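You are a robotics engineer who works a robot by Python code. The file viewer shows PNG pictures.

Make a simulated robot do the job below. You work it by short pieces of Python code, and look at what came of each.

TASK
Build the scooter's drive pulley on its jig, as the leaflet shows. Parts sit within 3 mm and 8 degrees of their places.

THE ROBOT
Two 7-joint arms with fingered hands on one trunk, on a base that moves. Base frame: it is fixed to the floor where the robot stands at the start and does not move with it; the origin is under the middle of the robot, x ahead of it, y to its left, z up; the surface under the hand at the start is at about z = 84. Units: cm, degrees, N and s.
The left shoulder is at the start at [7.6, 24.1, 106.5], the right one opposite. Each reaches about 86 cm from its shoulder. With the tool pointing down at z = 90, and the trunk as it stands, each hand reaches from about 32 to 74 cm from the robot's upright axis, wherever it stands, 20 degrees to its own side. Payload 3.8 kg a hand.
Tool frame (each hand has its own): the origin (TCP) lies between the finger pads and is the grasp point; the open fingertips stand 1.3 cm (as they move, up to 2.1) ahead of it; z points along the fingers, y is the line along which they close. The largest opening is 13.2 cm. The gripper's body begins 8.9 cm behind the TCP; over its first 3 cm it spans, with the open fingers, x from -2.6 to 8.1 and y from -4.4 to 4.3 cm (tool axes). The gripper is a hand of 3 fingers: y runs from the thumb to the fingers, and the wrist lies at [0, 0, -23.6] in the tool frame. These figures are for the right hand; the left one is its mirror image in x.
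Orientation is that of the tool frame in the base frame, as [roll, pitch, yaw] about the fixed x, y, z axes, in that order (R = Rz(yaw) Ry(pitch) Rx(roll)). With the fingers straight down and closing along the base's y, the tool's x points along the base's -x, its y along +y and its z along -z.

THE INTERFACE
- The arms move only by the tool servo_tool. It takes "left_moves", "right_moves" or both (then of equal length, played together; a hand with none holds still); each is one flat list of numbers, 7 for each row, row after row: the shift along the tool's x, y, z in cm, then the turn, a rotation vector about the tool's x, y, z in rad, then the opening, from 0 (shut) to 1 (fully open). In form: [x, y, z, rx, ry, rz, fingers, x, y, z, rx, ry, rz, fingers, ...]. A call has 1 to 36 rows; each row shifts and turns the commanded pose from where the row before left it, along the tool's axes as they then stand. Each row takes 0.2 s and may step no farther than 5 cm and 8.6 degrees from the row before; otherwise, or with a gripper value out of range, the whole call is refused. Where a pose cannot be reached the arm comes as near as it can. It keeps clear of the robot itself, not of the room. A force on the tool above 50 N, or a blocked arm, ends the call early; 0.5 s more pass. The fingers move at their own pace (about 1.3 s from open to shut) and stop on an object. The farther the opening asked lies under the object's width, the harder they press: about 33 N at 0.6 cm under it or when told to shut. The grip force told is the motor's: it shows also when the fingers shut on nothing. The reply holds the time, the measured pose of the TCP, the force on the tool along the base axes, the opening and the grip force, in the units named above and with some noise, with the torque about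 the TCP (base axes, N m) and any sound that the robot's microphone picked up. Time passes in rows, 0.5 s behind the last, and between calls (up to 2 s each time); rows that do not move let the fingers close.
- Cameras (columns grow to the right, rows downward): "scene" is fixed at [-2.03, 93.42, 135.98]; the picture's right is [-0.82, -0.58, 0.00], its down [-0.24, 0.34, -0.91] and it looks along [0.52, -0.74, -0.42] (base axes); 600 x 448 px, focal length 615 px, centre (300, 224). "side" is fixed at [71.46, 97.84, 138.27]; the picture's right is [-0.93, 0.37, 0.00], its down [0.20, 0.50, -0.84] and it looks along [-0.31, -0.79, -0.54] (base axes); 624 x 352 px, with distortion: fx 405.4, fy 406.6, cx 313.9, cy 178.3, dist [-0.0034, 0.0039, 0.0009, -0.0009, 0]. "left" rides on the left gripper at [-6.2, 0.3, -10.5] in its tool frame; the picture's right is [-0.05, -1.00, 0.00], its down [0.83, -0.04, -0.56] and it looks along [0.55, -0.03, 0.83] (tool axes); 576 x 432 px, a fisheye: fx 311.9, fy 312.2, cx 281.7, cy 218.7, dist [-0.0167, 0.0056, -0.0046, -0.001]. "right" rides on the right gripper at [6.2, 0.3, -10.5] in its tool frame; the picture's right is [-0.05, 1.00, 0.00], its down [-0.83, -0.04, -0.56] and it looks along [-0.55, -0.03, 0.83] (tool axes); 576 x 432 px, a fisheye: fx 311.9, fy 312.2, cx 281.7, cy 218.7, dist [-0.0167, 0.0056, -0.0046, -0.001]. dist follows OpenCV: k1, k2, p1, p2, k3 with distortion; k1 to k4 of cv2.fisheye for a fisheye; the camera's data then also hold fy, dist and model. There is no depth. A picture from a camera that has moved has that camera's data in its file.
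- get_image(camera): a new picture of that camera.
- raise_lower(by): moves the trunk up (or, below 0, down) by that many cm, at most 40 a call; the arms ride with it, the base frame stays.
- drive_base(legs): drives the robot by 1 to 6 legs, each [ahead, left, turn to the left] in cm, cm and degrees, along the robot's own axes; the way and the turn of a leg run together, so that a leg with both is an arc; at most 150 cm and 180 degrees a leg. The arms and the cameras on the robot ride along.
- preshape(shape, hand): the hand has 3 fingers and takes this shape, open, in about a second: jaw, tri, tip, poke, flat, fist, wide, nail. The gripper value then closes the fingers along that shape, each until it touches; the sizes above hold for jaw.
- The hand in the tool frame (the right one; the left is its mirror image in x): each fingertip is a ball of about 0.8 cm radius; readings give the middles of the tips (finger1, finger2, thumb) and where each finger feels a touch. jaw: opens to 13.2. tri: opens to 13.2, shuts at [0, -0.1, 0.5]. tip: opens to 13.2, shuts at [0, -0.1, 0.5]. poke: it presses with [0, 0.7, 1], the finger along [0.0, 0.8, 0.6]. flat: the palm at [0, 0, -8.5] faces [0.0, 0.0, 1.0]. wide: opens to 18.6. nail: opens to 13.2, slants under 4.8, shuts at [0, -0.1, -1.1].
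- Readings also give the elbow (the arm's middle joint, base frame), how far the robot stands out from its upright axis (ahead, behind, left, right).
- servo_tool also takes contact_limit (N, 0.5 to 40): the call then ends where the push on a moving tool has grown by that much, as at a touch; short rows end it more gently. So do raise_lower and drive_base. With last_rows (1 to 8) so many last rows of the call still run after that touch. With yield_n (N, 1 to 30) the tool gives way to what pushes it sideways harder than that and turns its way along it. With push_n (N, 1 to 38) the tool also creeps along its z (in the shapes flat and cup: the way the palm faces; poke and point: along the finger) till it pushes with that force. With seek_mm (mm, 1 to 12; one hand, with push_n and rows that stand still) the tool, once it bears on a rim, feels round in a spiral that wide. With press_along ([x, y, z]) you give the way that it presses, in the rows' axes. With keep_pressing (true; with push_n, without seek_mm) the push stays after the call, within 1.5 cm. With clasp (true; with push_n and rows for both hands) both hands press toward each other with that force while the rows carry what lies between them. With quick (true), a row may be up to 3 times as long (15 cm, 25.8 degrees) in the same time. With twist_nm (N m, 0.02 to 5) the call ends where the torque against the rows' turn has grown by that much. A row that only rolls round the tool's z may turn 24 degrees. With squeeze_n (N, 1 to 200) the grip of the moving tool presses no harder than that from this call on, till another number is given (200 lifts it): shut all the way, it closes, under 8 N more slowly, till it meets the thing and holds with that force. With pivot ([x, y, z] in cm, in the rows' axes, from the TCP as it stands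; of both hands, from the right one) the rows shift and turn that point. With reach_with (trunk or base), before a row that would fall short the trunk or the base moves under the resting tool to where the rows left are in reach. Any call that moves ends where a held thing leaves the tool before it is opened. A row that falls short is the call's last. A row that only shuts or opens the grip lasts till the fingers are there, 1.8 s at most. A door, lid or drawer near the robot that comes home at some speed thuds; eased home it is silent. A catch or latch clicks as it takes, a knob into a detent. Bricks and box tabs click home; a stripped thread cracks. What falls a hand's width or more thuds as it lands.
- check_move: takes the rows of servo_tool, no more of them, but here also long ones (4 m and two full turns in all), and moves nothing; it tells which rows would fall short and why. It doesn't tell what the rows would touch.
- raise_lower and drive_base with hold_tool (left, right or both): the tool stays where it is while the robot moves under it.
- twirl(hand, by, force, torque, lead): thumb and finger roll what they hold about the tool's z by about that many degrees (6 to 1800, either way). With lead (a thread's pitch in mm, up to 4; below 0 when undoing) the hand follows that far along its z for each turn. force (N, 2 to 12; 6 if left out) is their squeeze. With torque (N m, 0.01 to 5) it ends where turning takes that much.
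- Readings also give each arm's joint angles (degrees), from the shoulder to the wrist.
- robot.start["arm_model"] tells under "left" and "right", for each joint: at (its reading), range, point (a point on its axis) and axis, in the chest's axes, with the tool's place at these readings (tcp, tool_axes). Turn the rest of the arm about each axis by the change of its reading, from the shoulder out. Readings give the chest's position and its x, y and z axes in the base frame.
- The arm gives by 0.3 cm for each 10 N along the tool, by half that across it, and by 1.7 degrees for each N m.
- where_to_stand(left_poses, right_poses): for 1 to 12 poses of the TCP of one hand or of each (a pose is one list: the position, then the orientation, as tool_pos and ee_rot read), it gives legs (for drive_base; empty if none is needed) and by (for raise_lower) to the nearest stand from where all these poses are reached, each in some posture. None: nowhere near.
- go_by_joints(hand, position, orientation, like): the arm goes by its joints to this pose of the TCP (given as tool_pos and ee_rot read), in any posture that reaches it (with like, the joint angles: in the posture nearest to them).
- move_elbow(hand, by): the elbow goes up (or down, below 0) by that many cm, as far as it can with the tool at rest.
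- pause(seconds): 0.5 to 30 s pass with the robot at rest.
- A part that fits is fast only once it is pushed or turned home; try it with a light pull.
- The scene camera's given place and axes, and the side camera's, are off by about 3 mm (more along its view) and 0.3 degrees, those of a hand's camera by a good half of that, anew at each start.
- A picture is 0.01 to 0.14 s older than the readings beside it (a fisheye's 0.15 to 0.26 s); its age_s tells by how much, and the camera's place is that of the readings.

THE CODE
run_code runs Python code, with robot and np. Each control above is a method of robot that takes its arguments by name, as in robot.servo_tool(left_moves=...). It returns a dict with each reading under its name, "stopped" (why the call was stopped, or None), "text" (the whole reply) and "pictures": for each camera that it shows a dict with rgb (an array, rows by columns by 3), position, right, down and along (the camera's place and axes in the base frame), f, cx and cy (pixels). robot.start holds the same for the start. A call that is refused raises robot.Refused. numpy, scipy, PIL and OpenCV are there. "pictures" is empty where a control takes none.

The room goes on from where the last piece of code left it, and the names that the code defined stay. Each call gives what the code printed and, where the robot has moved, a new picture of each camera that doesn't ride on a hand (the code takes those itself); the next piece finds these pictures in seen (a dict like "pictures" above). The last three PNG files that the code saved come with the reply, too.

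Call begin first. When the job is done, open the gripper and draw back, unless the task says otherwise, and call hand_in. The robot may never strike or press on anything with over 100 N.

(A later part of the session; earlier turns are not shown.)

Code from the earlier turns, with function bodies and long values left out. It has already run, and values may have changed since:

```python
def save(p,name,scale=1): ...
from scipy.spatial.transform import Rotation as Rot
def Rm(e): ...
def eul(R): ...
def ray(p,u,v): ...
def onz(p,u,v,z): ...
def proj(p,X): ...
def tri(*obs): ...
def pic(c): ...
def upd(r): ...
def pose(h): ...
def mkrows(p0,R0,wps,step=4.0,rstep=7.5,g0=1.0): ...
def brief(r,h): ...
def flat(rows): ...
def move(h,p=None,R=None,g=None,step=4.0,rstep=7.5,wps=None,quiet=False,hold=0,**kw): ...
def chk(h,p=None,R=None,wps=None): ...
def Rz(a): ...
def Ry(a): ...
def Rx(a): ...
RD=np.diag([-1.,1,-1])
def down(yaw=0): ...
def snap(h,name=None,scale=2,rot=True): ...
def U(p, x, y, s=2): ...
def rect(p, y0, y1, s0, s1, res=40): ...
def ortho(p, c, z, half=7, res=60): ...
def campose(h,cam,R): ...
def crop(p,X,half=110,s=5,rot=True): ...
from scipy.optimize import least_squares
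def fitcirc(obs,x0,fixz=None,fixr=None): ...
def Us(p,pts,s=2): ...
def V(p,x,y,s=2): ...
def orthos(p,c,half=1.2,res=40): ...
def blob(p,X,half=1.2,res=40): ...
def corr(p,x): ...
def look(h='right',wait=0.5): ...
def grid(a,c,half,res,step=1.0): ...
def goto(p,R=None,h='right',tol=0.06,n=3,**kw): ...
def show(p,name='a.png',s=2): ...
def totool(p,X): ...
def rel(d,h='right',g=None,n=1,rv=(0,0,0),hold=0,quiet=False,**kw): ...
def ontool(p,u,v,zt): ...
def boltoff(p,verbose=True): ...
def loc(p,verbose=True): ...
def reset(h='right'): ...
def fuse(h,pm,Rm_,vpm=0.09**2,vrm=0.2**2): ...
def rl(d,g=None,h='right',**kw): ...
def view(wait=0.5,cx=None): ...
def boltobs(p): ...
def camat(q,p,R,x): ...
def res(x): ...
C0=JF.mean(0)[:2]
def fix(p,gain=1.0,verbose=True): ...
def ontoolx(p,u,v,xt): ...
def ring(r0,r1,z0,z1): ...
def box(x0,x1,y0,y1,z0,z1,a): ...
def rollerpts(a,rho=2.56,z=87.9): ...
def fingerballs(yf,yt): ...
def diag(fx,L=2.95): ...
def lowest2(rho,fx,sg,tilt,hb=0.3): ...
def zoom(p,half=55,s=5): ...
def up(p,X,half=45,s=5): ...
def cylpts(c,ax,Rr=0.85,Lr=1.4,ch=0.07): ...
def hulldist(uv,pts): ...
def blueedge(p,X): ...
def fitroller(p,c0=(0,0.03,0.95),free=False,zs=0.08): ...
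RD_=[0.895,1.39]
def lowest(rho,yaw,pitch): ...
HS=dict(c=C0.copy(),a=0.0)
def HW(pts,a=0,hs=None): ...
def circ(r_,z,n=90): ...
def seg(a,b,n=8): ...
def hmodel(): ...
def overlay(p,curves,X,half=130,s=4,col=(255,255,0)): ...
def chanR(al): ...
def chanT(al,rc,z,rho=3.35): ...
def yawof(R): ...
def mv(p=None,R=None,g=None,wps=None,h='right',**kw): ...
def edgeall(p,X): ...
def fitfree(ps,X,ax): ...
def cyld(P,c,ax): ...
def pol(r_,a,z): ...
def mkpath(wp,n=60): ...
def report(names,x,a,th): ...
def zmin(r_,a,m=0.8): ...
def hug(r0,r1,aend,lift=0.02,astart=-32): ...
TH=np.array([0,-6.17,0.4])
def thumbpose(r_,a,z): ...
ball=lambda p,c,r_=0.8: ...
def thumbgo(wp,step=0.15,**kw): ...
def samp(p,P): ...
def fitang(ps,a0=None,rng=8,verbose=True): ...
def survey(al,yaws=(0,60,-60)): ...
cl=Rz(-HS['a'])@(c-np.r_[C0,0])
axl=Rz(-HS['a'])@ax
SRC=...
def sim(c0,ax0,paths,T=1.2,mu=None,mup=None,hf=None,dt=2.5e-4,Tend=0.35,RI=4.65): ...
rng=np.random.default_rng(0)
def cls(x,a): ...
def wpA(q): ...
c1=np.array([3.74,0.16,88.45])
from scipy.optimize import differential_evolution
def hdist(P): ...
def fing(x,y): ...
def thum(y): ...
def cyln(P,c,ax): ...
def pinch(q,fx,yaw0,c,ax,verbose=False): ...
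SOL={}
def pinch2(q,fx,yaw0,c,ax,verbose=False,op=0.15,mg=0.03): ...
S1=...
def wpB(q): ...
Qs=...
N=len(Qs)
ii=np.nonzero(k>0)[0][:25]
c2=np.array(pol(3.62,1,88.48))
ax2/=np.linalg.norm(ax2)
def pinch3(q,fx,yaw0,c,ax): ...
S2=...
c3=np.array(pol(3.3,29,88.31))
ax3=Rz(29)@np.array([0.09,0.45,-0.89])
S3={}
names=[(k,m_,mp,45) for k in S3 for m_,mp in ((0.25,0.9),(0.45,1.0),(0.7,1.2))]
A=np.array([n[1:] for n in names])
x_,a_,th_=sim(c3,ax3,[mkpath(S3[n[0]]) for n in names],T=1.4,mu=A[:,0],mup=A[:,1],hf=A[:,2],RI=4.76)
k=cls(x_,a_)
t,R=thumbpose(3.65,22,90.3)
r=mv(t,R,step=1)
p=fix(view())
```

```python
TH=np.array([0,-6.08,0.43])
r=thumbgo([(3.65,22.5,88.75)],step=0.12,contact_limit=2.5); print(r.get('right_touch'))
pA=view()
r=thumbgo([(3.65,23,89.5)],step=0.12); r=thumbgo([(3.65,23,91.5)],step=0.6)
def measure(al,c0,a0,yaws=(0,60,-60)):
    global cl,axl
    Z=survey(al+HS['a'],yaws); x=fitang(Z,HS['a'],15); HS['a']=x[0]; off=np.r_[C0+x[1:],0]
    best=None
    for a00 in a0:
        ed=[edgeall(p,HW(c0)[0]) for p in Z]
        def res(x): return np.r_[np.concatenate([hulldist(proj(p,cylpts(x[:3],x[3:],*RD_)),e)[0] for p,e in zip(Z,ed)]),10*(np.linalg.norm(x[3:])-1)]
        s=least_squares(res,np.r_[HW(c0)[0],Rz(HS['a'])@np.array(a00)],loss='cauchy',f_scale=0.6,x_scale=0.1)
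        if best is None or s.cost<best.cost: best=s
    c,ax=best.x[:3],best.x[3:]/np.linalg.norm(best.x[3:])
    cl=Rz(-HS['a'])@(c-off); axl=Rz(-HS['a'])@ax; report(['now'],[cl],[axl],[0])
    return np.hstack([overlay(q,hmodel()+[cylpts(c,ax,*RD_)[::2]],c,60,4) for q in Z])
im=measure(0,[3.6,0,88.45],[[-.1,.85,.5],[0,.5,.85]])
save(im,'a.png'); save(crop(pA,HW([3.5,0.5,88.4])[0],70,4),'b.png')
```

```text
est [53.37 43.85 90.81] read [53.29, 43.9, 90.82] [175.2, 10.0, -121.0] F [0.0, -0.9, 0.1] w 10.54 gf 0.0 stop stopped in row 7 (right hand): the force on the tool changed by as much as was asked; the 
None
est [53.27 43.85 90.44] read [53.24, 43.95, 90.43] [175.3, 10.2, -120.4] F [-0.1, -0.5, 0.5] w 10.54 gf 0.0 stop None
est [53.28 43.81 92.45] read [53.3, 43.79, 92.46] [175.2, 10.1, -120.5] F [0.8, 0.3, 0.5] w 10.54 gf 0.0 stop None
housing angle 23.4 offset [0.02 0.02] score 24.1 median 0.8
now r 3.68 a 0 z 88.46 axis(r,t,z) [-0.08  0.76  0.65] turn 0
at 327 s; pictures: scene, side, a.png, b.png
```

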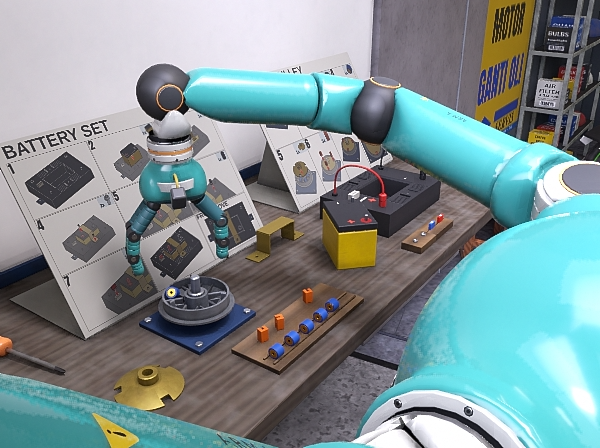

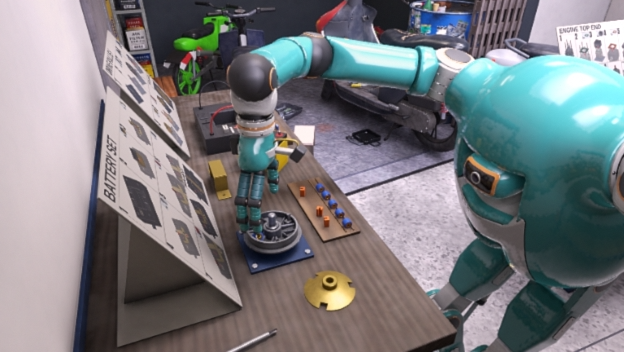

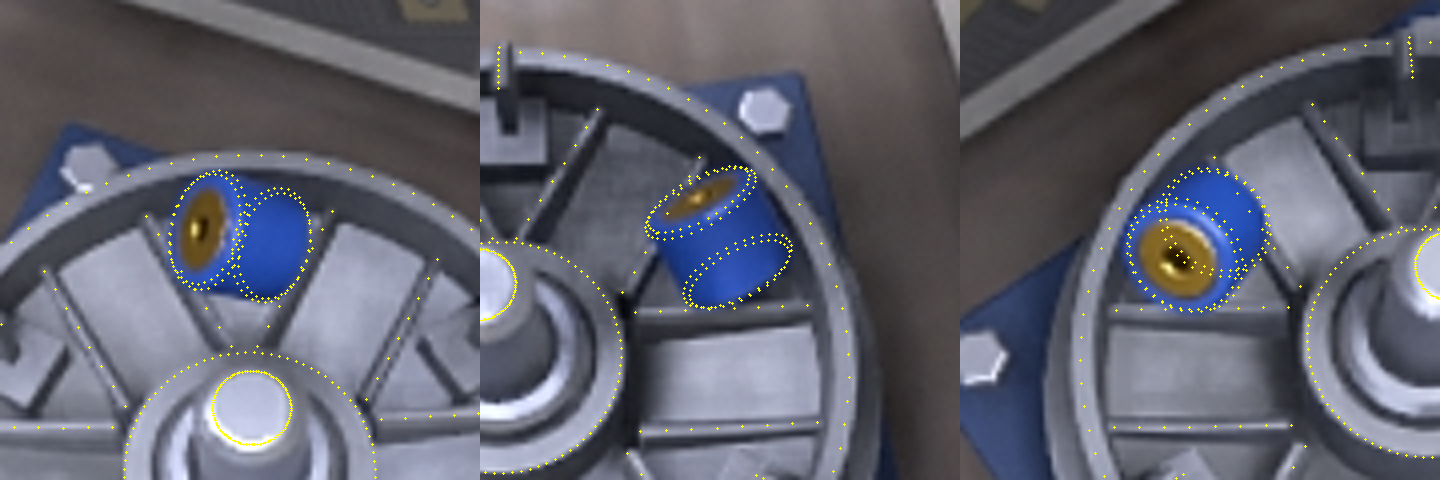

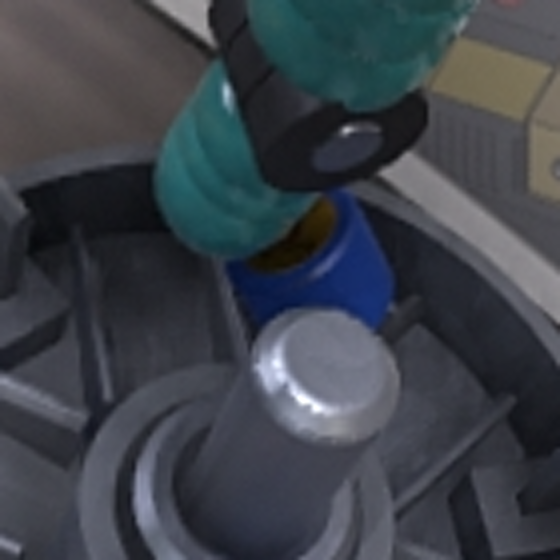

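```python
S2={'C':[(3.75,-31,88.35),(3.75,-26,88.52),(3.75,-20,89.0),(3.7,-12,89.25),(3.6,4,89.2),(3.6,2,90.5)],
'D':[(3.75,-31,88.35),(3.75,-27,88.47),(3.75,-21,89.0),(3.75,-13,89.4),(3.75,-2,89.2),(3.75,12,88.8),(3.75,10,90.5)],
'E':[(3.75,-31,88.35),(3.75,-26,88.52),(3.75,-20,89.0),(3.75,-12,89.1),(3.75,-2,88.5),(3.75,10,88.72),(3.75,14,88.8),(3.75,12,90.5)]}
names=[(k,m_,mp,h_) for k in S2 for h_ in (35,60) for m_,mp in ((0.15,1.0),(0.25,0.9),(0.45,1.0),(0.7,1.2))]
A=np.array([n[1:] for n in names])
x_,a_,th_=sim(cl,axl,[mkpath(S2[n[0]]) for n in names],T=1.8,mu=A[:,0],mup=A[:,1],hf=A[:,2],RI=4.76); report([(n,'F%.1f'%f) for n,f in zip(names,sim.fmax)],x_,a_,th_)
def wpC(q):
    r0,a0,z0,r1,a1,z1=q
    return [(r0,a0,90.4),(r0,a0,z0),(r1,a1,z1),(r1,a1,90.4)]
Qs=[]
while len(Qs)<120:
    q=[rng.uniform(2.0,3.8),rng.uniform(-12,70),rng.uniform(88.4,90),rng.uniform(2.0,3.8),rng.uniform(-5,55),rng.uniform(88.4,90)]
    if hdist(mkpath(wpC(q))).min()>0.8: Qs.append(q)
c3=np.array(pol(2.8,31,88.23)); ax3=Rz(31)@np.array([0.05,0.68,-0.73])
N=len(Qs); x_,a_,th_=sim(c3,ax3,[mkpath(wpC(q)) for q in Qs],T=1.0,mu=np.full(N,0.55),mup=np.full(N,1.0),hf=np.full(N,45.),RI=4.76)
k=cls(x_,a_); print(np.unique(k,return_counts=True))
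ii=np.nonzero(k!=1)[0][:25]; report([(int(k[i]),np.round(Qs[i],2).tolist(),'F%.1f'%sim.fmax[i]) for i in ii],x_[ii],a_[ii],th_[ii])
```

```text
(('C', 0.15, 1.0, 35), 'F0.0') r 2.77 a 32 z 88.20 axis(r,t,z) [ 0.02  0.66 -0.75] turn 0
(('C', 0.25, 0.9, 35), 'F0.1') r 3.43 a 29 z 88.33 axis(r,t,z) [ 0.09  0.42 -0.9 ] turn 2
(('C', 0.45, 1.0, 35), 'F0.1') r 3.34 a 29 z 88.31 axis(r,t,z) [ 0.07  0.44 -0.89] turn 9
(('C', 0.7, 1.2, 35), 'F0.1') r 3.65 a -4 z 88.44 axis(r,t,z) [0.16 0.34 0.93] turn 17
(('C', 0.15, 1.0, 60), 'F0.0') r 2.77 a 32 z 88.20 axis(r,t,z) [ 0.02  0.66 -0.75] turn 0
(('C', 0.25, 0.9, 60), 'F0.1') r 3.41 a 29 z 88.33 axis(r,t,z) [ 0.09  0.43 -0.9 ] turn 0
(('C', 0.45, 1.0, 60), 'F0.1') r 3.47 a 29 z 88.34 axis(r,t,z) [ 0.13  0.43 -0.9 ] turn 0
(('C', 0.7, 1.2, 60), 'F0.1') r 2.98 a 30 z 88.23 axis(r,t,z) [ 0.01  0.53 -0.85] turn 2
(('D', 0.15, 1.0, 35), 'F0.1') r 2.61 a 33 z 88.20 axis(r,t,z) [ 0.03  0.68 -0.73] turn 0
(('D', 0.25, 0.9, 35), 'F0.1') r 2.71 a 33 z 88.20 axis(r,t,z) [ 0.03  0.69 -0.72] turn 1
(('D', 0.45, 1.0, 35), 'F0.1') r 3.75 a -3 z 88.45 axis(r,t,z) [0.09 0.35 0.93] turn 28
(('D', 0.7, 1.2, 35), 'F0.1') r 3.64 a -4 z 88.44 axis(r,t,z) [0.16 0.35 0.92] turn 29
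(('D', 0.15, 1.0, 60), 'F0.1') r 2.61 a 33 z 88.20 axis(r,t,z) [ 0.03  0.68 -0.73] turn 0
(('D', 0.25, 0.9, 60), 'F0.1') r 2.76 a 33 z 88.21 axis(r,t,z) [ 0.04  0.71 -0.7 ] turn 0
(('D', 0.45, 1.0, 60), 'F0.2') r 2.95 a 31 z 88.25 axis(r,t,z) [ 0.11  0.65 -0.75] turn 6
(('D', 0.7, 1.2, 60), 'F0.2') r 2.77 a 32 z 88.20 axis(r,t,z) [ 0.02  0.66 -0.75] turn 5
(('E', 0.15, 1.0, 35), 'F0.1') r 2.59 a 33 z 88.20 axis(r,t,z) [ 0.03  0.68 -0.73] turn 2
(('E', 0.25, 0.9, 35), 'F0.1') r 3.09 a 30 z 88.26 axis(r,t,z) [ 0.03  0.5  -0.86] turn 21
(('E', 0.45, 1.0, 35), 'F0.1') r 3.50 a -3 z 88.41 axis(r,t,z) [0.2  0.4  0.89] turn 32
(('E', 0.7, 1.2, 35), 'F0.1') r 3.60 a -5 z 88.44 axis(r,t,z) [0.18 0.39 0.9 ] turn 32
(('E', 0.15, 1.0, 60), 'F0.1') r 2.61 a 32 z 88.20 axis(r,t,z) [ 0.03  0.68 -0.74] turn 1
(('E', 0.25, 0.9, 60), 'F0.1') r 2.48 a 28 z 87.91 axis(r,t,z) [0. 1. 0.] turn 2
(('E', 0.45, 1.0, 60), 'F0.1') r 3.07 a 31 z 88.29 axis(r,t,z) [ 0.2   0.67 -0.71] turn 7
(('E', 0.7, 1.2, 60), 'F0.2') r 3.48 a 29 z 88.35 axis(r,t,z) [ 0.23  0.47 -0.86] turn 15
(array([1, 2]), array([110,  10]))
(2, [3.53, 22.9, 88.84, 2.96, 14.81, 88.89], 'F0.6') r 2.48 a 28 z 87.91 axis(r,t,z) [-0.  1.  0.] turn 11
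(2, [3.74, 24.24, 89.0, 2.99, 37.42, 89.43], 'F0.7') r 2.48 a 28 z 87.91 axis(r,t,z) [ 0.  1. -0.] turn 21
(2, [2.85, -5.23, 88.92, 3.07, 46.73, 88.77], 'F0.2') r 2.48 a 28 z 87.91 axis(r,t,z) [ 0.  1. -0.] turn 40
(2, [2.62, 31.49, 89.41, 2.99, 29.95, 88.57], 'F1.5') r 2.48 a 28 z 87.91 axis(r,t,z) [-0.  1.  0.] turn 24
(2, [2.7, 12.08, 89.76, 3.48, 31.42, 89.01], 'F0.5') r 2.48 a 28 z 87.91 axis(r,t,z) [-0.  1.  0.] turn 18
(2, [2.72, 18.0, 88.78, 3.27, 5.74, 89.53], 'F0.9') r 2.48 a 28 z 87.91 axis(r,t,z) [ 0.  1. -0.] turn 13
(2, [2.73, 29.52, 88.53, 3.58, 35.38, 88.93], 'F1.5') r 2.48 a 28 z 87.91 axis(r,t,z) [ 0.  1. -0.] turn 27
(2, [3.25, 23.32, 88.79, 3.78, 9.29, 89.46], 'F0.8') r 2.48 a 28 z 87.91 axis(r,t,z) [ 0.  1. -0.] turn 14
(2, [2.88, 3.69, 89.71, 3.6, 32.23, 88.76], 'F0.4') r 2.48 a 28 z 87.91 axis(r,t,z) [ 0.  1. -0.] turn 21
(2, [2.94, 22.58, 89.88, 3.68, 27.46, 88.82], 'F0.7') r 2.48 a 28 z 87.91 axis(r,t,z) [ 0.  1. -0.] turn 15
at 327 s; pictures: none, as the robot has not moved
```

```python
FLIP=[True]
def thumbpose(r_,a,z):
    R=Rz(a+HS['a']+(-12 if FLIP[0] else 12))@Ry(-10)@(Rz(180) if FLIP[0] else np.eye(3))@Rx(5)@RD
    return HW(pol(r_,a,z))[0]-R@TH,R
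t,R=thumbpose(3.65,23,94); print(t,yawof(R),t+R@[0,6,0.5]); r=mv(t,R,step=2)
t,R=thumbpose(3.65,23,90.4); r=mv(t,R,step=1)
p=fix(view()); x=fitang([p])
r=thumbgo([(3.65,23,88.72)],step=0.12,contact_limit=3); print(r.get('right_touch'))
pA=view()
r=thumbgo([(3.65,24,89.6)],step=0.12); r=thumbgo([(3.65,24,92)],step=0.6)
im=measure(0,[3.6,0,88.45],[[-.1,.85,.5]],yaws=(-120,-60,0))
save(im,'a.png'); save(overlay(pA,hmodel()+[ball(pA,pA['tcp']+pA['R']@TH)],HW([3.5,0.5,88.4])[0],70,4),'b.png')
```

```text
[61.90407465 35.81808272 94.94371235] -146.42476802801747 [65.30599489 30.85055412 94.96817213]
est [61.9  35.76 94.91] read [61.87, 35.6, 94.83] [174.8, -10.1, 34.2] F [0.0, 0.5, -0.1] w 10.54 gf 0.1 stop None
est [61.9  35.79 91.35] read [61.9, 35.71, 91.37] [174.8, -10.2, 34.3] F [-0.1, 0.1, -0.3] w 10.54 gf 0.1 stop None
bolts seen off by [[-0.04, 0.03], [-0.03, -0.03]]
housing angle 23.3 offset [0.06 0.01] score 15.8 median 1.1
est [61.89 35.82 89.67] read [61.82, 35.82, 89.74] [175.0, -10.2, 34.4] F [-0.1, 0.9, 0.9] w 10.55 gf 0.1 stop None
[None, None, [-0.25, -5.63, 0.86]]
est [61.92 35.93 90.54] read [61.79, 36.0, 90.54] [175.0, -10.1, 35.2] F [-0.4, -0.7, -0.9] w 10.52 gf 0.0 stop None
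est [61.95 35.93 92.94] read [62.0, 35.97, 92.9] [175.1, -10.1, 35.2] F [0.3, 0.1, 0.2] w 10.52 gf 0.1 stop None
housing angle 22.2 offset [0.04 0.02] score 22.9 median 0.9
now r 3.69 a 0 z 88.47 axis(r,t,z) [-0.01  0.81  0.58] turn 0
at 346 s; pictures: scene, side, a.png, b.png
```

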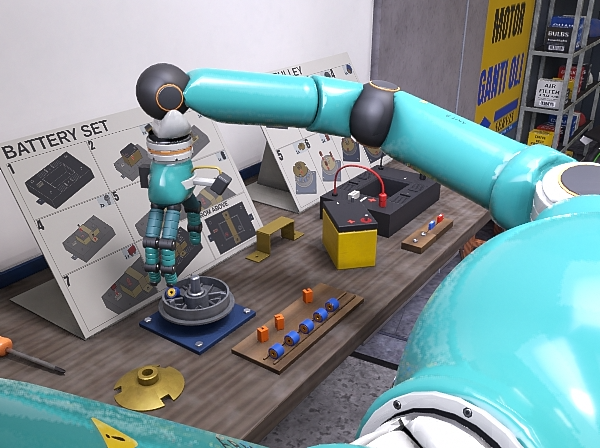

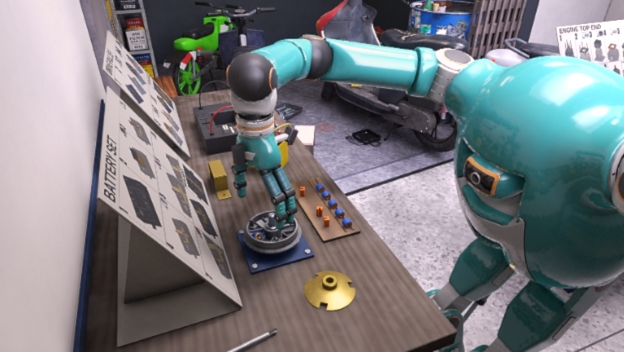

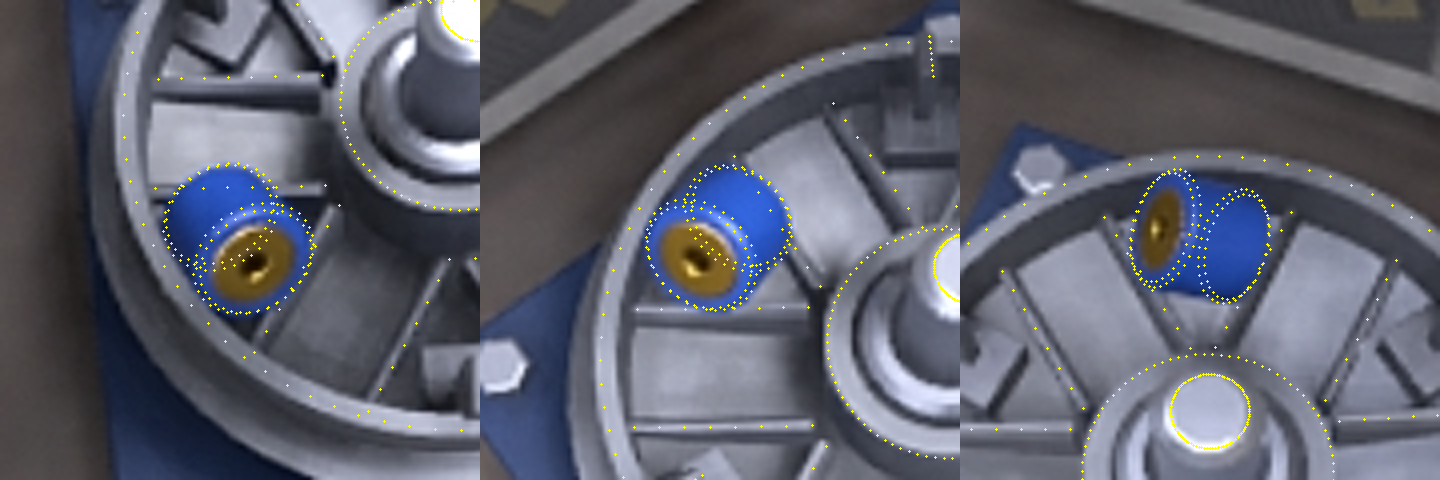

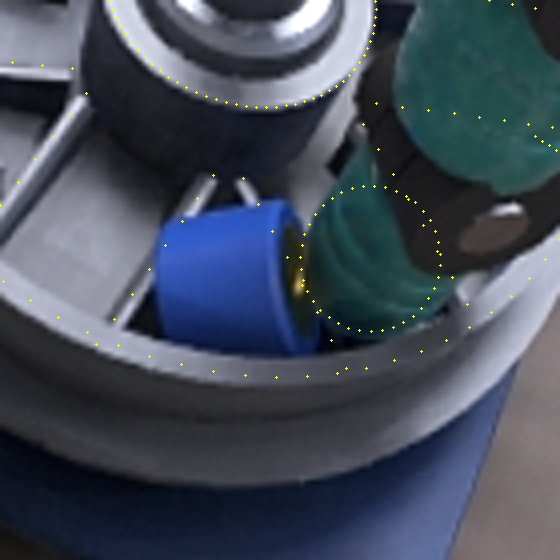

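```python
def wpD(q):
    r_,a1,z1,a2,z2,a3,z3=q
    return [(3.72,-29,88.42),(3.72,-26,88.53),(r_,a1,z1),(r_,a2,z2),(3.65,a3,z3),(3.65,a3-2,90.5)]
Qs=[[3.72,a1,z1,a2,z2,5,z3] for a1,z1 in ((-21,88.85),(-21,89.05),(-22,89.15)) for a2,z2,z3 in ((-12,89.1,89.0),(-12,89.3,89.2),(-12,89.5,89.4),(-14,89.5,89.6),(-14,89.7,89.8))]
V=[(m_,mp,h_) for m_,mp in ((0.25,0.9),(0.45,1.0),(0.7,1.2),(0.45,1.5)) for h_ in (28,50)]
A=np.array(V*len(Qs))
x_,a_,th_=sim(cl,axl,[mkpath(wpD(q)) for q in Qs for v in V],T=1.5,mu=A[:,0],mup=A[:,1],hf=A[:,2],RI=4.76)
k=cls(x_,a_).reshape(len(Qs),-1)
for q,kk,t_,z_ in zip(Qs,k,th_.reshape(len(Qs),-1),x_[:,2].reshape(len(Qs),-1)): print(q,kk,t_.round(),z_.min().round(2))
```

```text
[3.72, -21, 88.85, -12, 89.1, 5, 89.0] [0 1 0 1 0 0 0 1] [21.  1. 27.  5. 28. 20. 27.  5.] 88.29
[3.72, -21, 88.85, -12, 89.3, 5, 89.2] [1 1 0 1 0 1 0 1] [ 3.  0. 25.  3. 26. 12. 25.  3.] 88.25
[3.72, -21, 88.85, -12, 89.5, 5, 89.4] [1 1 0 1 0 1 0 1] [ 2.  0. 23.  2. 24.  9. 23.  2.] 88.22
[3.72, -21, 88.85, -14, 89.5, 5, 89.6] [1 1 0 1 0 1 0 1] [ 4.  0. 21.  4. 21.  6. 21.  4.] 88.21
[3.72, -21, 88.85, -14, 89.7, 5, 89.8] [1 1 0 0 0 0 0 1] [ 9.  0. 19. 10. 20. 12. 19.  8.] 88.22
[3.72, -21, 89.05, -12, 89.1, 5, 89.0] [0 1 0 1 0 0 0 1] [23.  1. 28. 12. 28. 21. 28. 12.] 88.23
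[3.72, -21, 89.05, -12, 89.3, 5, 89.2] [0 1 0 1 0 1 0 1] [17.  0. 26.  9. 27. 14. 26.  9.] 88.26
[3.72, -21, 89.05, -12, 89.5, 5, 89.4] [1 1 0 1 0 1 0 1] [ 8.  0. 24.  5. 24. 13. 24.  5.] 88.21
[3.72, -21, 89.05, -14, 89.5, 5, 89.6] [1 1 0 1 0 1 0 1] [ 5.  0. 21.  6. 21.  8. 21.  6.] 88.21
[3.72, -21, 89.05, -14, 89.7, 5, 89.8] [0 1 0 1 0 1 0 1] [15.  0. 18.  0. 18.  8. 18.  0.] 88.2
[3.72, -22, 89.15, -12, 89.1, 5, 89.0] [0 1 0 0 0 0 0 0] [27.  6. 29. 18. 29. 24. 29. 18.] 88.34
[3.72, -22, 89.15, -12, 89.3, 5, 89.2] [0 1 0 0 0 0 0 0] [23.  5. 27. 18. 27. 23. 27. 17.] 88.32
[3.72, -22, 89.15, -12, 89.5, 5, 89.4] [0 1 0 0 0 0 0 0] [24.  2. 25. 20. 26. 21. 25. 20.] 88.25
[3.72, -22, 89.15, -14, 89.5, 5, 89.6] [0 1 0 0 0 0 0 0] [21.  1. 22. 17. 22. 18. 22. 17.] 88.28
[3.72, -22, 89.15, -14, 89.7, 5, 89.8] [0 1 0 0 0 0 0 0] [17.  4. 18. 13. 19. 14. 19. 13.] 88.21
at 346 s; pictures: none, as the robot has not moved
```

```python
FLIP[0]=False
t,R=thumbpose(3.7,-29.5,93); r=mv(t,R,step=2)
t,R=thumbpose(3.7,-29.5,90.2); r=mv(t,R,step=1)
p=fix(view()); x=fitang([p])
r=thumbgo([(3.7,-30,88.42)],step=0.15,contact_limit=2.5); print(r.get('right_touch'))
pA=view()
wps=[(*thumbpose(*w),None) for w in [(3.72,-26,88.56),(3.72,-21,88.93),(3.72,-16.5,89.2),(3.72,-12,89.45),(3.7,-4,89.4),(3.65,4,89.3)]]
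r=mv(wps=wps,step=0.6,rstep=8); print(r.get('right_touch'))
pB=view()
Xc=HW([3.2,0.8,88.2])[0]
save(np.hstack([crop(q,Xc,80,4) for q in (pA,pB)]),'a.png')
```

```text
est [59.12 43.76 93.93] read [59.03, 43.8, 93.84] [174.9, 10.0, -175.6] F [-0.7, 0.9, -0.3] w 10.52 gf 0.1 stop None
est [59.12 43.76 91.15] read [59.08, 43.81, 91.2] [174.9, 10.0, -175.6] F [0.9, 0.1, -0.6] w 10.52 gf 0.0 stop None
bolts seen off by [[0.03, -0.03], [0.03, -0.07]]
housing angle 22.7 offset [-0.01  0.05] score 26.6 median 0.9
est [59.17 43.73 89.36] read [59.15, 43.76, 89.34] [174.9, 10.0, -175.9] F [1.4, 1.8, 0.9] w 10.51 gf 0.1 stop None
[None, None, [0.6, -6.62, 0.66]]
est [55.55 44.45 90.22] read [55.6, 44.34, 90.08] [174.8, 9.9, -141.9] F [0.3, -0.8, -0.1] w 10.57 gf 0.0 stop None
None
at 355 s; pictures: scene, side, a.png
```

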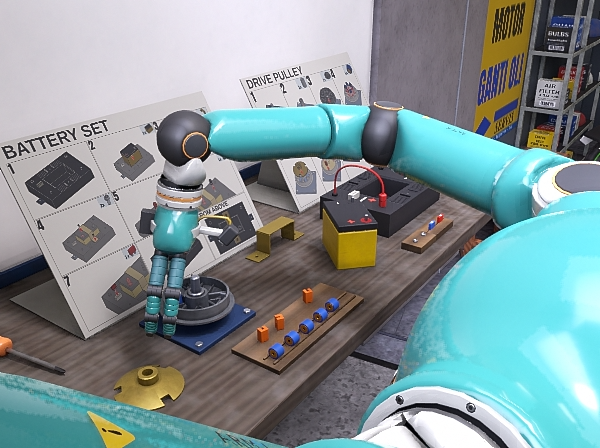

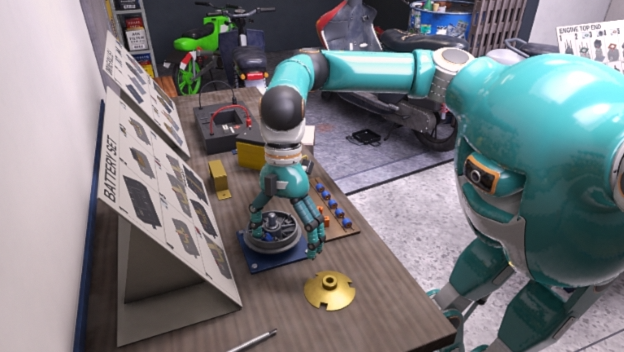

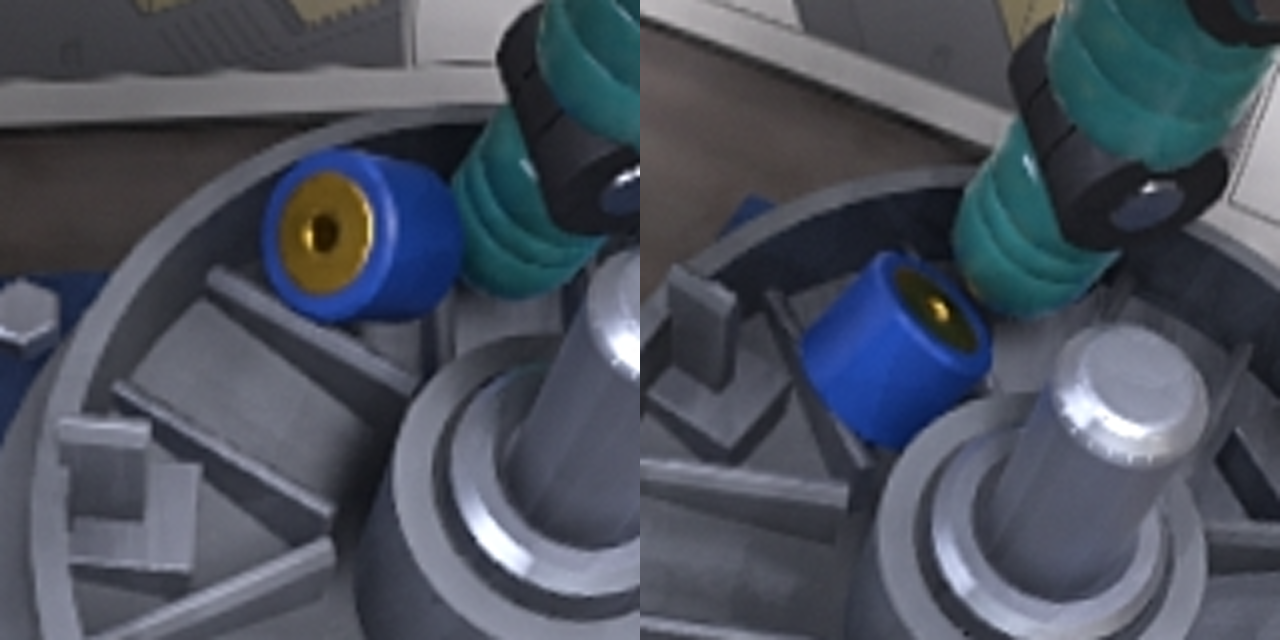

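```python
r=thumbgo([(3.65,2,92.5)],step=0.8)
im=measure(30,pol(2.8,31,88.25),[Rz(30)@[0.05,0.65,-0.75]],yaws=(0,-60,-120))
save(im,'a.png')
Qs=[]
for r_ in (2.6,3.0,3.4):
    for a0,a1,z1 in ((14,14,88.78),(20,20,88.78),(26,26,88.7),(10,24,88.8),(16,30,88.7),(24,10,88.85)):
        Qs.append([(r_,a0,90.4),(r_,a0,89.5),(r_,a1,z1),(r_,a1,90.4)])
V=[(m_,mp,h_) for m_,mp in ((0.25,0.9),(0.45,1.0),(0.7,1.2)) for h_ in (35,60)]
A=np.array(V*len(Qs))
x_,a_,th_=sim(cl,axl,[mkpath(q) for q in Qs for v in V],T=1.3,mu=A[:,0],mup=A[:,1],hf=A[:,2],RI=4.76)
k=cls(x_,a_).reshape(len(Qs),-1)
for q,kk,t_,f in zip(Qs,k,th_.reshape(len(Qs),-1),sim.fmax.reshape(len(Qs),-1)): print(q[1:3],kk,t_.round(),f.max().round(1))
```

```text
est [55.76 44.49 93.46] read [55.76, 44.54, 93.55] [175.0, 10.1, -143.9] F [0.1, -0.5, -0.1] w 10.57 gf 0.0 stop None
housing angle 21.3 offset [ 0.04 -0.  ] score 22.1 median 0.9
now r 2.99 a 31 z 88.28 axis(r,t,z) [ 0.01  0.53 -0.85] turn 0
[(2.6, 14, 89.5), (2.6, 14, 88.78)] [2 2 2 2 2 2] [ 9.  8. 10.  9. 10. 10.] 0.7
[(2.6, 20, 89.5), (2.6, 20, 88.78)] [2 2 2 2 2 2] [15. 14. 16. 15. 16. 15.] 0.9
[(2.6, 26, 89.5), (2.6, 26, 88.7)] [2 2 2 2 2 2] [22. 22. 22. 22. 23. 22.] 1.2
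[(2.6, 10, 89.5), (2.6, 24, 88.8)] [2 2 2 2 2 2] [19. 19. 20. 19. 20. 19.] 0.6
[(2.6, 16, 89.5), (2.6, 30, 88.7)] [2 2 2 2 2 2] [27. 26. 27. 26. 26. 26.] 0.8
[(2.6, 24, 89.5), (2.6, 10, 88.85)] [2 2 2 2 1 2] [6. 5. 6. 5. 6. 5.] 1.0
[(3.0, 14, 89.5), (3.0, 14, 88.78)] [2 2 1 2 1 1] [7. 6. 7. 6. 8. 6.] 0.7
[(3.0, 20, 89.5), (3.0, 20, 88.78)] [2 2 1 2 1 2] [13. 12. 13. 12. 13. 12.] 0.9
[(3.0, 26, 89.5), (3.0, 26, 88.7)] [2 2 2 2 2 2] [19. 18. 20. 19. 20. 19.] 1.1
[(3.0, 10, 89.5), (3.0, 24, 88.8)] [2 2 1 2 1 2] [17. 16. 17. 16. 17. 16.] 0.6
[(3.0, 16, 89.5), (3.0, 30, 88.7)] [2 2 2 2 2 2] [23. 23. 24. 22. 24. 23.] 0.7
[(3.0, 24, 89.5), (3.0, 10, 88.85)] [1 1 1 1 1 1] [4. 3. 4. 3. 4. 3.] 0.9
[(3.4, 14, 89.5), (3.4, 14, 88.78)] [2 2 1 2 1 2] [3. 3. 4. 3. 4. 4.] 0.5
[(3.4, 20, 89.5), (3.4, 20, 88.78)] [2 2 2 2 2 2] [ 9.  9. 10.  9. 10.  9.] 0.6
[(3.4, 26, 89.5), (3.4, 26, 88.7)] [2 2 2 2 2 2] [16. 16. 16. 16. 16. 16.] 0.9
[(3.4, 10, 89.5), (3.4, 24, 88.8)] [2 2 1 2 1 2] [13. 13. 14. 13. 14. 13.] 0.4
[(3.4, 16, 89.5), (3.4, 30, 88.7)] [2 2 2 2 2 2] [20. 20. 20. 20. 20. 20.] 0.5
[(3.4, 24, 89.5), (3.4, 10, 88.85)] [1 1 1 1 1 1] [4. 3. 3. 2. 3. 2.] 0.8
at 363 s; pictures: scene, side, a.png
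```

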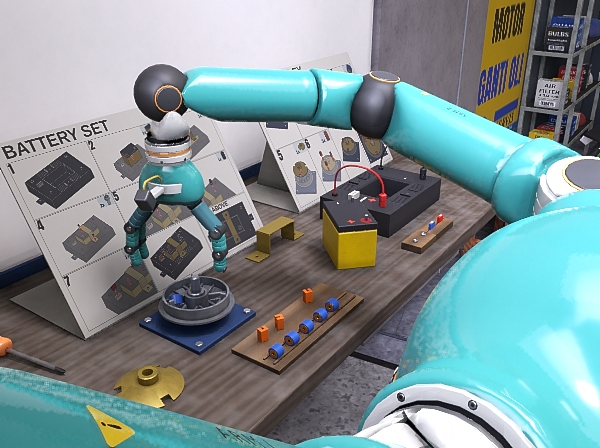

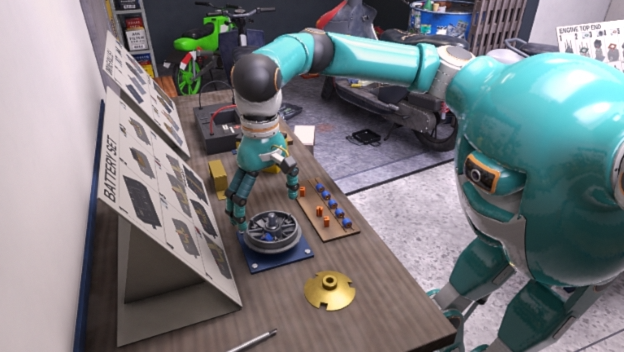

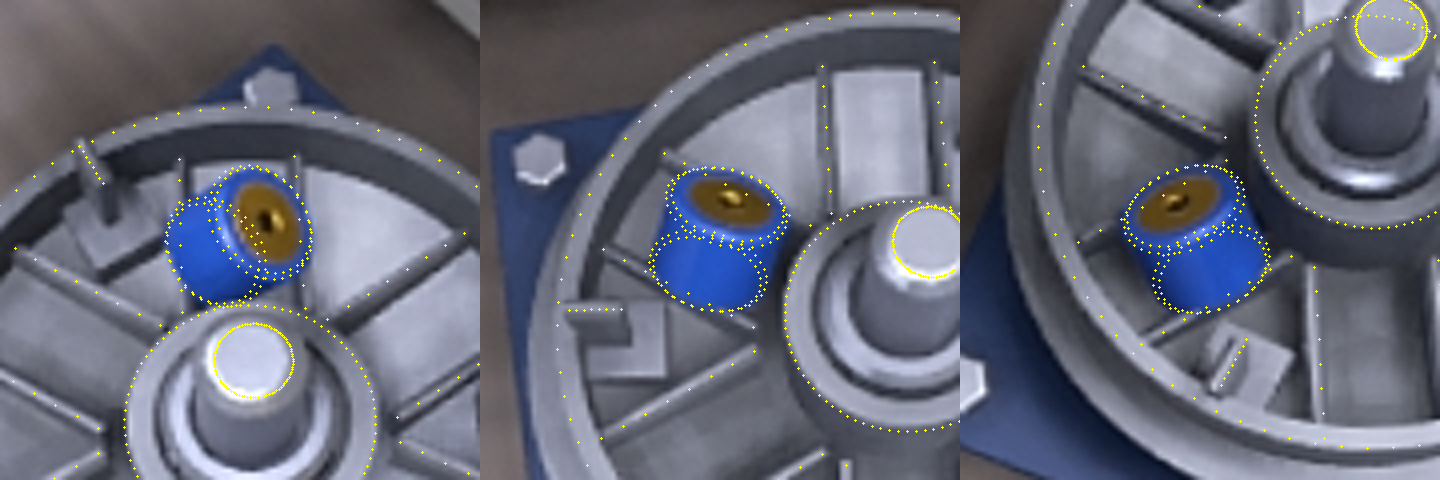

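```python
t,R=thumbpose(2.9,19,93.5); r=mv(t,R,step=2)
t,R=thumbpose(2.9,19,90.4); r=mv(t,R,step=1)
p=fix(view()); x=fitang([p])
r=thumbgo([(2.9,19,88.82)],step=0.12,contact_limit=4); print(r.get('right_touch'))
pA=view()
r=thumbgo([(2.9,18,89.8)],step=0.2); r=thumbgo([(2.9,18,92.5)],step=0.8)
pB=fix(view()); x=fitang([pB],HS['a']+8,15)
Xc=HW(pol(2.6,35,88.2))[0]
save(np.hstack([crop(q,Xc,80,4) for q in (pA,pB)]),'a.png')
```

```text
est [53.49 43.62 94.43] read [53.53, 43.52, 94.41] [175.2, 10.0, -127.6] F [-0.1, 0.2, -0.3] w 10.57 gf 0.1 stop None
est [53.48 43.62 91.35] read [53.51, 43.48, 91.35] [175.2, 9.9, -127.6] F [-0.5, 0.4, 0.5] w 10.57 gf 0.1 stop None
bolts seen off by [[-0.01, 0.05]]
housing angle 21.2 offset [-0.04 -0.06] score 23.9 median 0.6
est [53.52 43.62 90.36] read [53.6, 43.6, 90.36] [175.6, 9.9, -127.5] F [0.6, 0.2, 2.2] w 10.59 gf 0.1 stop stopped in row 13 (right hand): the force on the tool changed by as much as was asked; the
[None, None, [0.12, -5.92, 1.02]]
est [53.54 43.72 90.72] read [53.45, 43.75, 90.64] [175.1, 10.2, -128.7] F [-0.2, -0.3, -0.1] w 10.5 gf 0.0 stop None
est [53.58 43.73 93.47] read [53.63, 43.83, 93.54] [175.1, 10.2, -128.7] F [-0.2, 0.4, -0.1] w 10.49 gf 0.0 stop None
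bolts seen off by [[-0.04, -0.04]]
housing angle 26.8 offset [-0.02  0.03] score 24.3 median 0.6
at 375 s; pictures: scene, side, a.png
```

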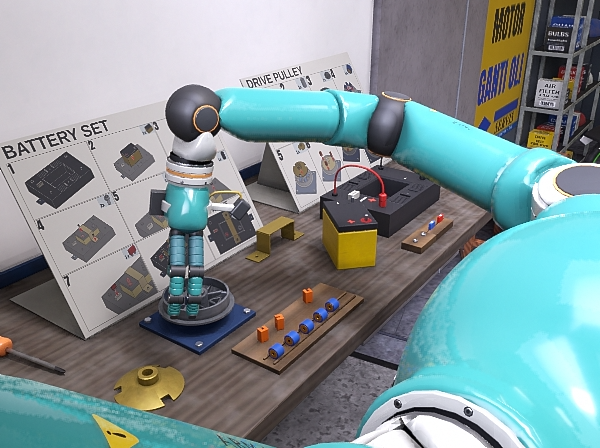

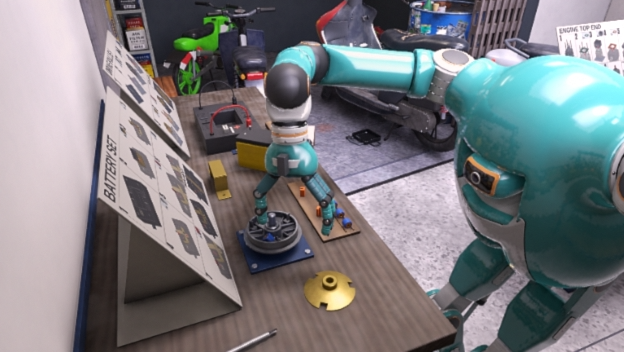

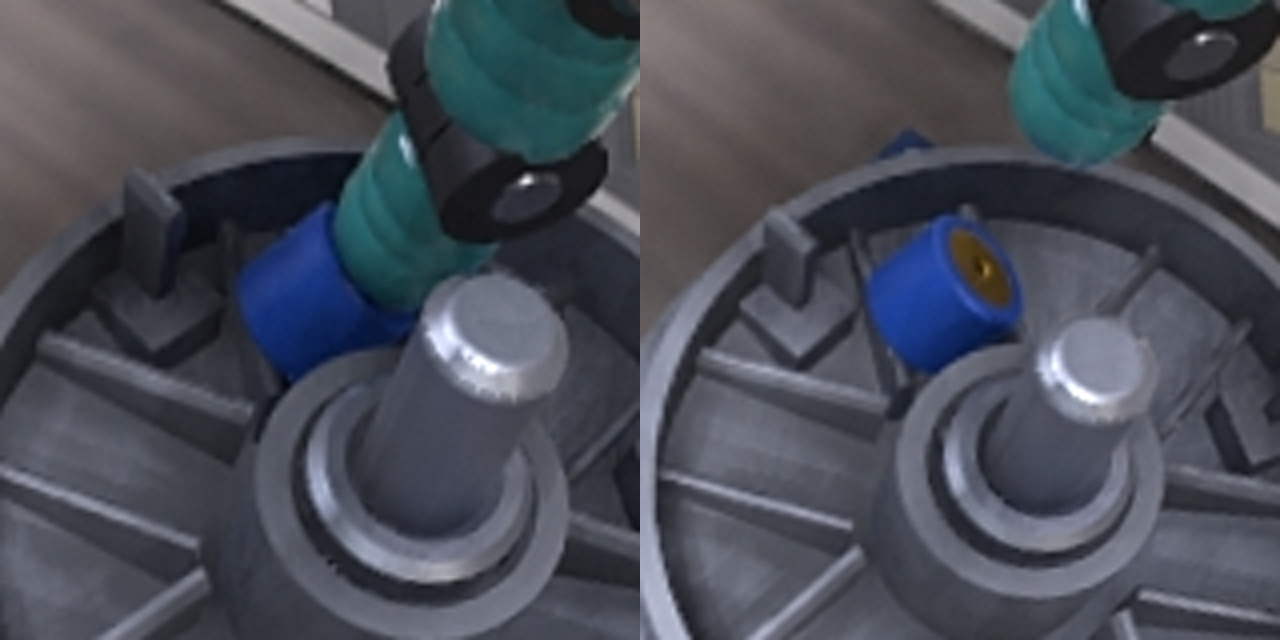

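```python
HS['a']=x[0]
im=measure(30,pol(2.8,31,88.25),[Rz(30)@[0.05,0.65,-0.75]],yaws=(0,-60,-120))
save(im,'a.png')
exec(SRC.replace('hf*(1+fz/260)','hf*(1+fz/70)').replace('np.where(isb,500,K)','np.where(isb,1000,K)'))
Qs=[]
while len(Qs)<150:
    q=[rng.uniform(2.3,3.8),rng.uniform(-8,45),rng.uniform(88.7,90),rng.uniform(2.3,3.8),rng.uniform(-8,40),rng.uniform(88.5,89.8)]
    if hdist(mkpath(wpC(q))).min()>0.8 and cyld(mkpath(wpC(q)),cl,axl).min()<0.6: Qs.append(q)
N=len(Qs); x_,a_,th_=sim(cl,axl,[mkpath(wpC(q)) for q in Qs],T=1.1,mu=np.full(N,0.5),mup=np.full(N,1.1),hf=np.full(N,55.),RI=4.76)
k=cls(x_,a_); print(np.unique(k,return_counts=True))
ii=np.nonzero(k!=1)[0][:30]; report([(int(k[i]),np.round(Qs[i],2).tolist(),'F%.1f'%sim.fmax[i]) for i in ii],x_[ii],a_[ii],th_[ii])
GOOD=[Qs[i] for i in np.nonzero(k==2)[0]]
```

```text
housing angle 26.6 offset [0.01 0.04] score 21.2 median 0.9
now r 2.98 a 32 z 88.26 axis(r,t,z) [ 0.02  0.53 -0.85] turn 0
(array([1, 2]), array([116,  34]))
(2, [3.52, 21.52, 88.9, 2.6, 38.58, 88.9], 'F1.0') r 2.48 a 28 z 87.91 axis(r,t,z) [ 0.  1. -0.] turn 33
(2, [2.79, 27.54, 88.86, 3.05, 25.28, 89.43], 'F2.0') r 2.48 a 28 z 87.91 axis(r,t,z) [ 0.  1. -0.] turn 21
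(2, [3.02, 33.01, 89.57, 3.26, 30.34, 88.78], 'F2.9') r 2.48 a 28 z 87.91 axis(r,t,z) [-0.  1.  0.] turn 21
(2, [3.77, -7.79, 89.69, 2.95, 24.82, 88.78], 'F0.5') r 2.48 a 28 z 87.91 axis(r,t,z) [ 0.  1. -0.] turn 18
(2, [3.71, 27.71, 88.88, 3.02, 32.05, 88.68], 'F1.5') r 2.48 a 28 z 87.91 axis(r,t,z) [ 0.  1. -0.] turn 25
(2, [3.21, -0.51, 88.95, 3.4, 39.94, 88.84], 'F0.1') r 2.48 a 28 z 87.91 axis(r,t,z) [-0.  1.  0.] turn 29
(2, [3.3, 23.19, 89.14, 2.57, 18.56, 88.92], 'F1.2') r 2.48 a 28 z 87.91 axis(r,t,z) [0. 1. 0.] turn 13
(2, [2.82, 33.23, 88.81, 3.48, 1.06, 89.68], 'F3.7') r 2.48 a 28 z 87.91 axis(r,t,z) [ 0.  1. -0.] turn 27
(2, [3.72, 23.9, 89.29, 2.94, 35.69, 88.81], 'F0.9') r 2.48 a 28 z 87.91 axis(r,t,z) [ 0.  1. -0.] turn 28
(2, [2.95, 11.58, 88.81, 3.5, 19.85, 89.21], 'F0.9') r 2.48 a 28 z 87.91 axis(r,t,z) [-0.  1.  0.] turn 5
(2, [2.59, 22.79, 88.87, 2.68, 27.07, 88.9], 'F1.7') r 2.48 a 28 z 87.91 axis(r,t,z) [ 0.  1. -0.] turn 20
(2, [2.37, 22.11, 89.74, 3.41, 38.07, 88.8], 'F1.7') r 2.48 a 28 z 87.91 axis(r,t,z) [-0.  1. -0.] turn 27
(2, [3.6, 22.82, 88.95, 2.68, 20.53, 88.88], 'F0.9') r 2.48 a 28 z 87.91 axis(r,t,z) [ 0.  1. -0.] turn 14
(2, [2.57, 7.94, 88.82, 3.3, 26.36, 88.83], 'F0.7') r 2.48 a 28 z 87.91 axis(r,t,z) [ 0.  1. -0.] turn 16
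(2, [3.28, 18.6, 88.72, 2.76, 1.53, 89.4], 'F1.0') r 2.48 a 28 z 87.91 axis(r,t,z) [ 0.  1. -0.] turn 9
(2, [3.33, 18.85, 89.29, 3.6, 35.18, 88.78], 'F1.0') r 2.48 a 28 z 87.91 axis(r,t,z) [ 0.  1. -0.] turn 24
(2, [2.82, 21.3, 89.39, 3.48, 33.29, 88.5], 'F1.7') r 2.48 a 29 z 87.91 axis(r,t,z) [ 0.  1. -0.] turn 25
(2, [2.41, 16.02, 89.49, 3.5, 34.7, 88.61], 'F1.2') r 2.48 a 29 z 87.91 axis(r,t,z) [0. 1. 0.] turn 26
(2, [2.59, 16.15, 89.63, 2.63, 8.73, 88.94], 'F0.8') r 2.48 a 28 z 87.91 axis(r,t,z) [ 0.  1. -0.] turn 2
(2, [3.79, -7.9, 89.35, 2.57, 36.33, 88.83], 'F0.4') r 2.48 a 28 z 87.91 axis(r,t,z) [-0.  1.  0.] turn 32
(2, [3.55, 12.91, 88.79, 2.96, 24.01, 89.31], 'F0.6') r 2.48 a 28 z 87.91 axis(r,t,z) [ 0.  1. -0.] turn 10
(2, [3.06, 0.91, 89.99, 3.31, 24.53, 88.71], 'F0.7') r 2.48 a 28 z 87.91 axis(r,t,z) [ 0.  1. -0.] turn 15
(2, [3.63, 29.3, 89.79, 2.78, 36.98, 88.75], 'F2.6') r 2.48 a 28 z 87.91 axis(r,t,z) [-0.  1.  0.] turn 31
(2, [3.41, 22.35, 89.77, 3.16, 34.11, 88.81], 'F1.0') r 2.48 a 28 z 87.91 axis(r,t,z) [ 0.  1. -0.] turn 25
(2, [2.96, 19.84, 88.85, 3.35, 24.1, 88.89], 'F1.4') r 2.48 a 28 z 87.91 axis(r,t,z) [-0.  1. -0.] turn 13
(2, [3.35, 21.8, 89.3, 3.76, 31.21, 88.51], 'F1.2') r 2.48 a 28 z 87.91 axis(r,t,z) [-0.  1.  0.] turn 21
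(2, [2.57, 10.61, 88.96, 3.22, 31.43, 88.83], 'F0.9') r 2.48 a 28 z 87.91 axis(r,t,z) [-0.  1.  0.] turn 22
(2, [2.41, -6.39, 89.46, 2.91, 24.33, 88.74], 'F0.4') r 2.48 a 28 z 87.91 axis(r,t,z) [ 0.  1. -0.] turn 18
(2, [2.71, 19.25, 88.89, 2.78, 31.05, 89.65], 'F1.4') r 2.48 a 28 z 87.91 axis(r,t,z) [-0.  1.  0.] turn 13
(2, [3.55, -0.94, 89.58, 3.13, 22.42, 88.84], 'F0.4') r 2.48 a 28 z 87.91 axis(r,t,z) [ 0.  1. -0.] turn 14
at 381 s; pictures: scene, side, a.png
```

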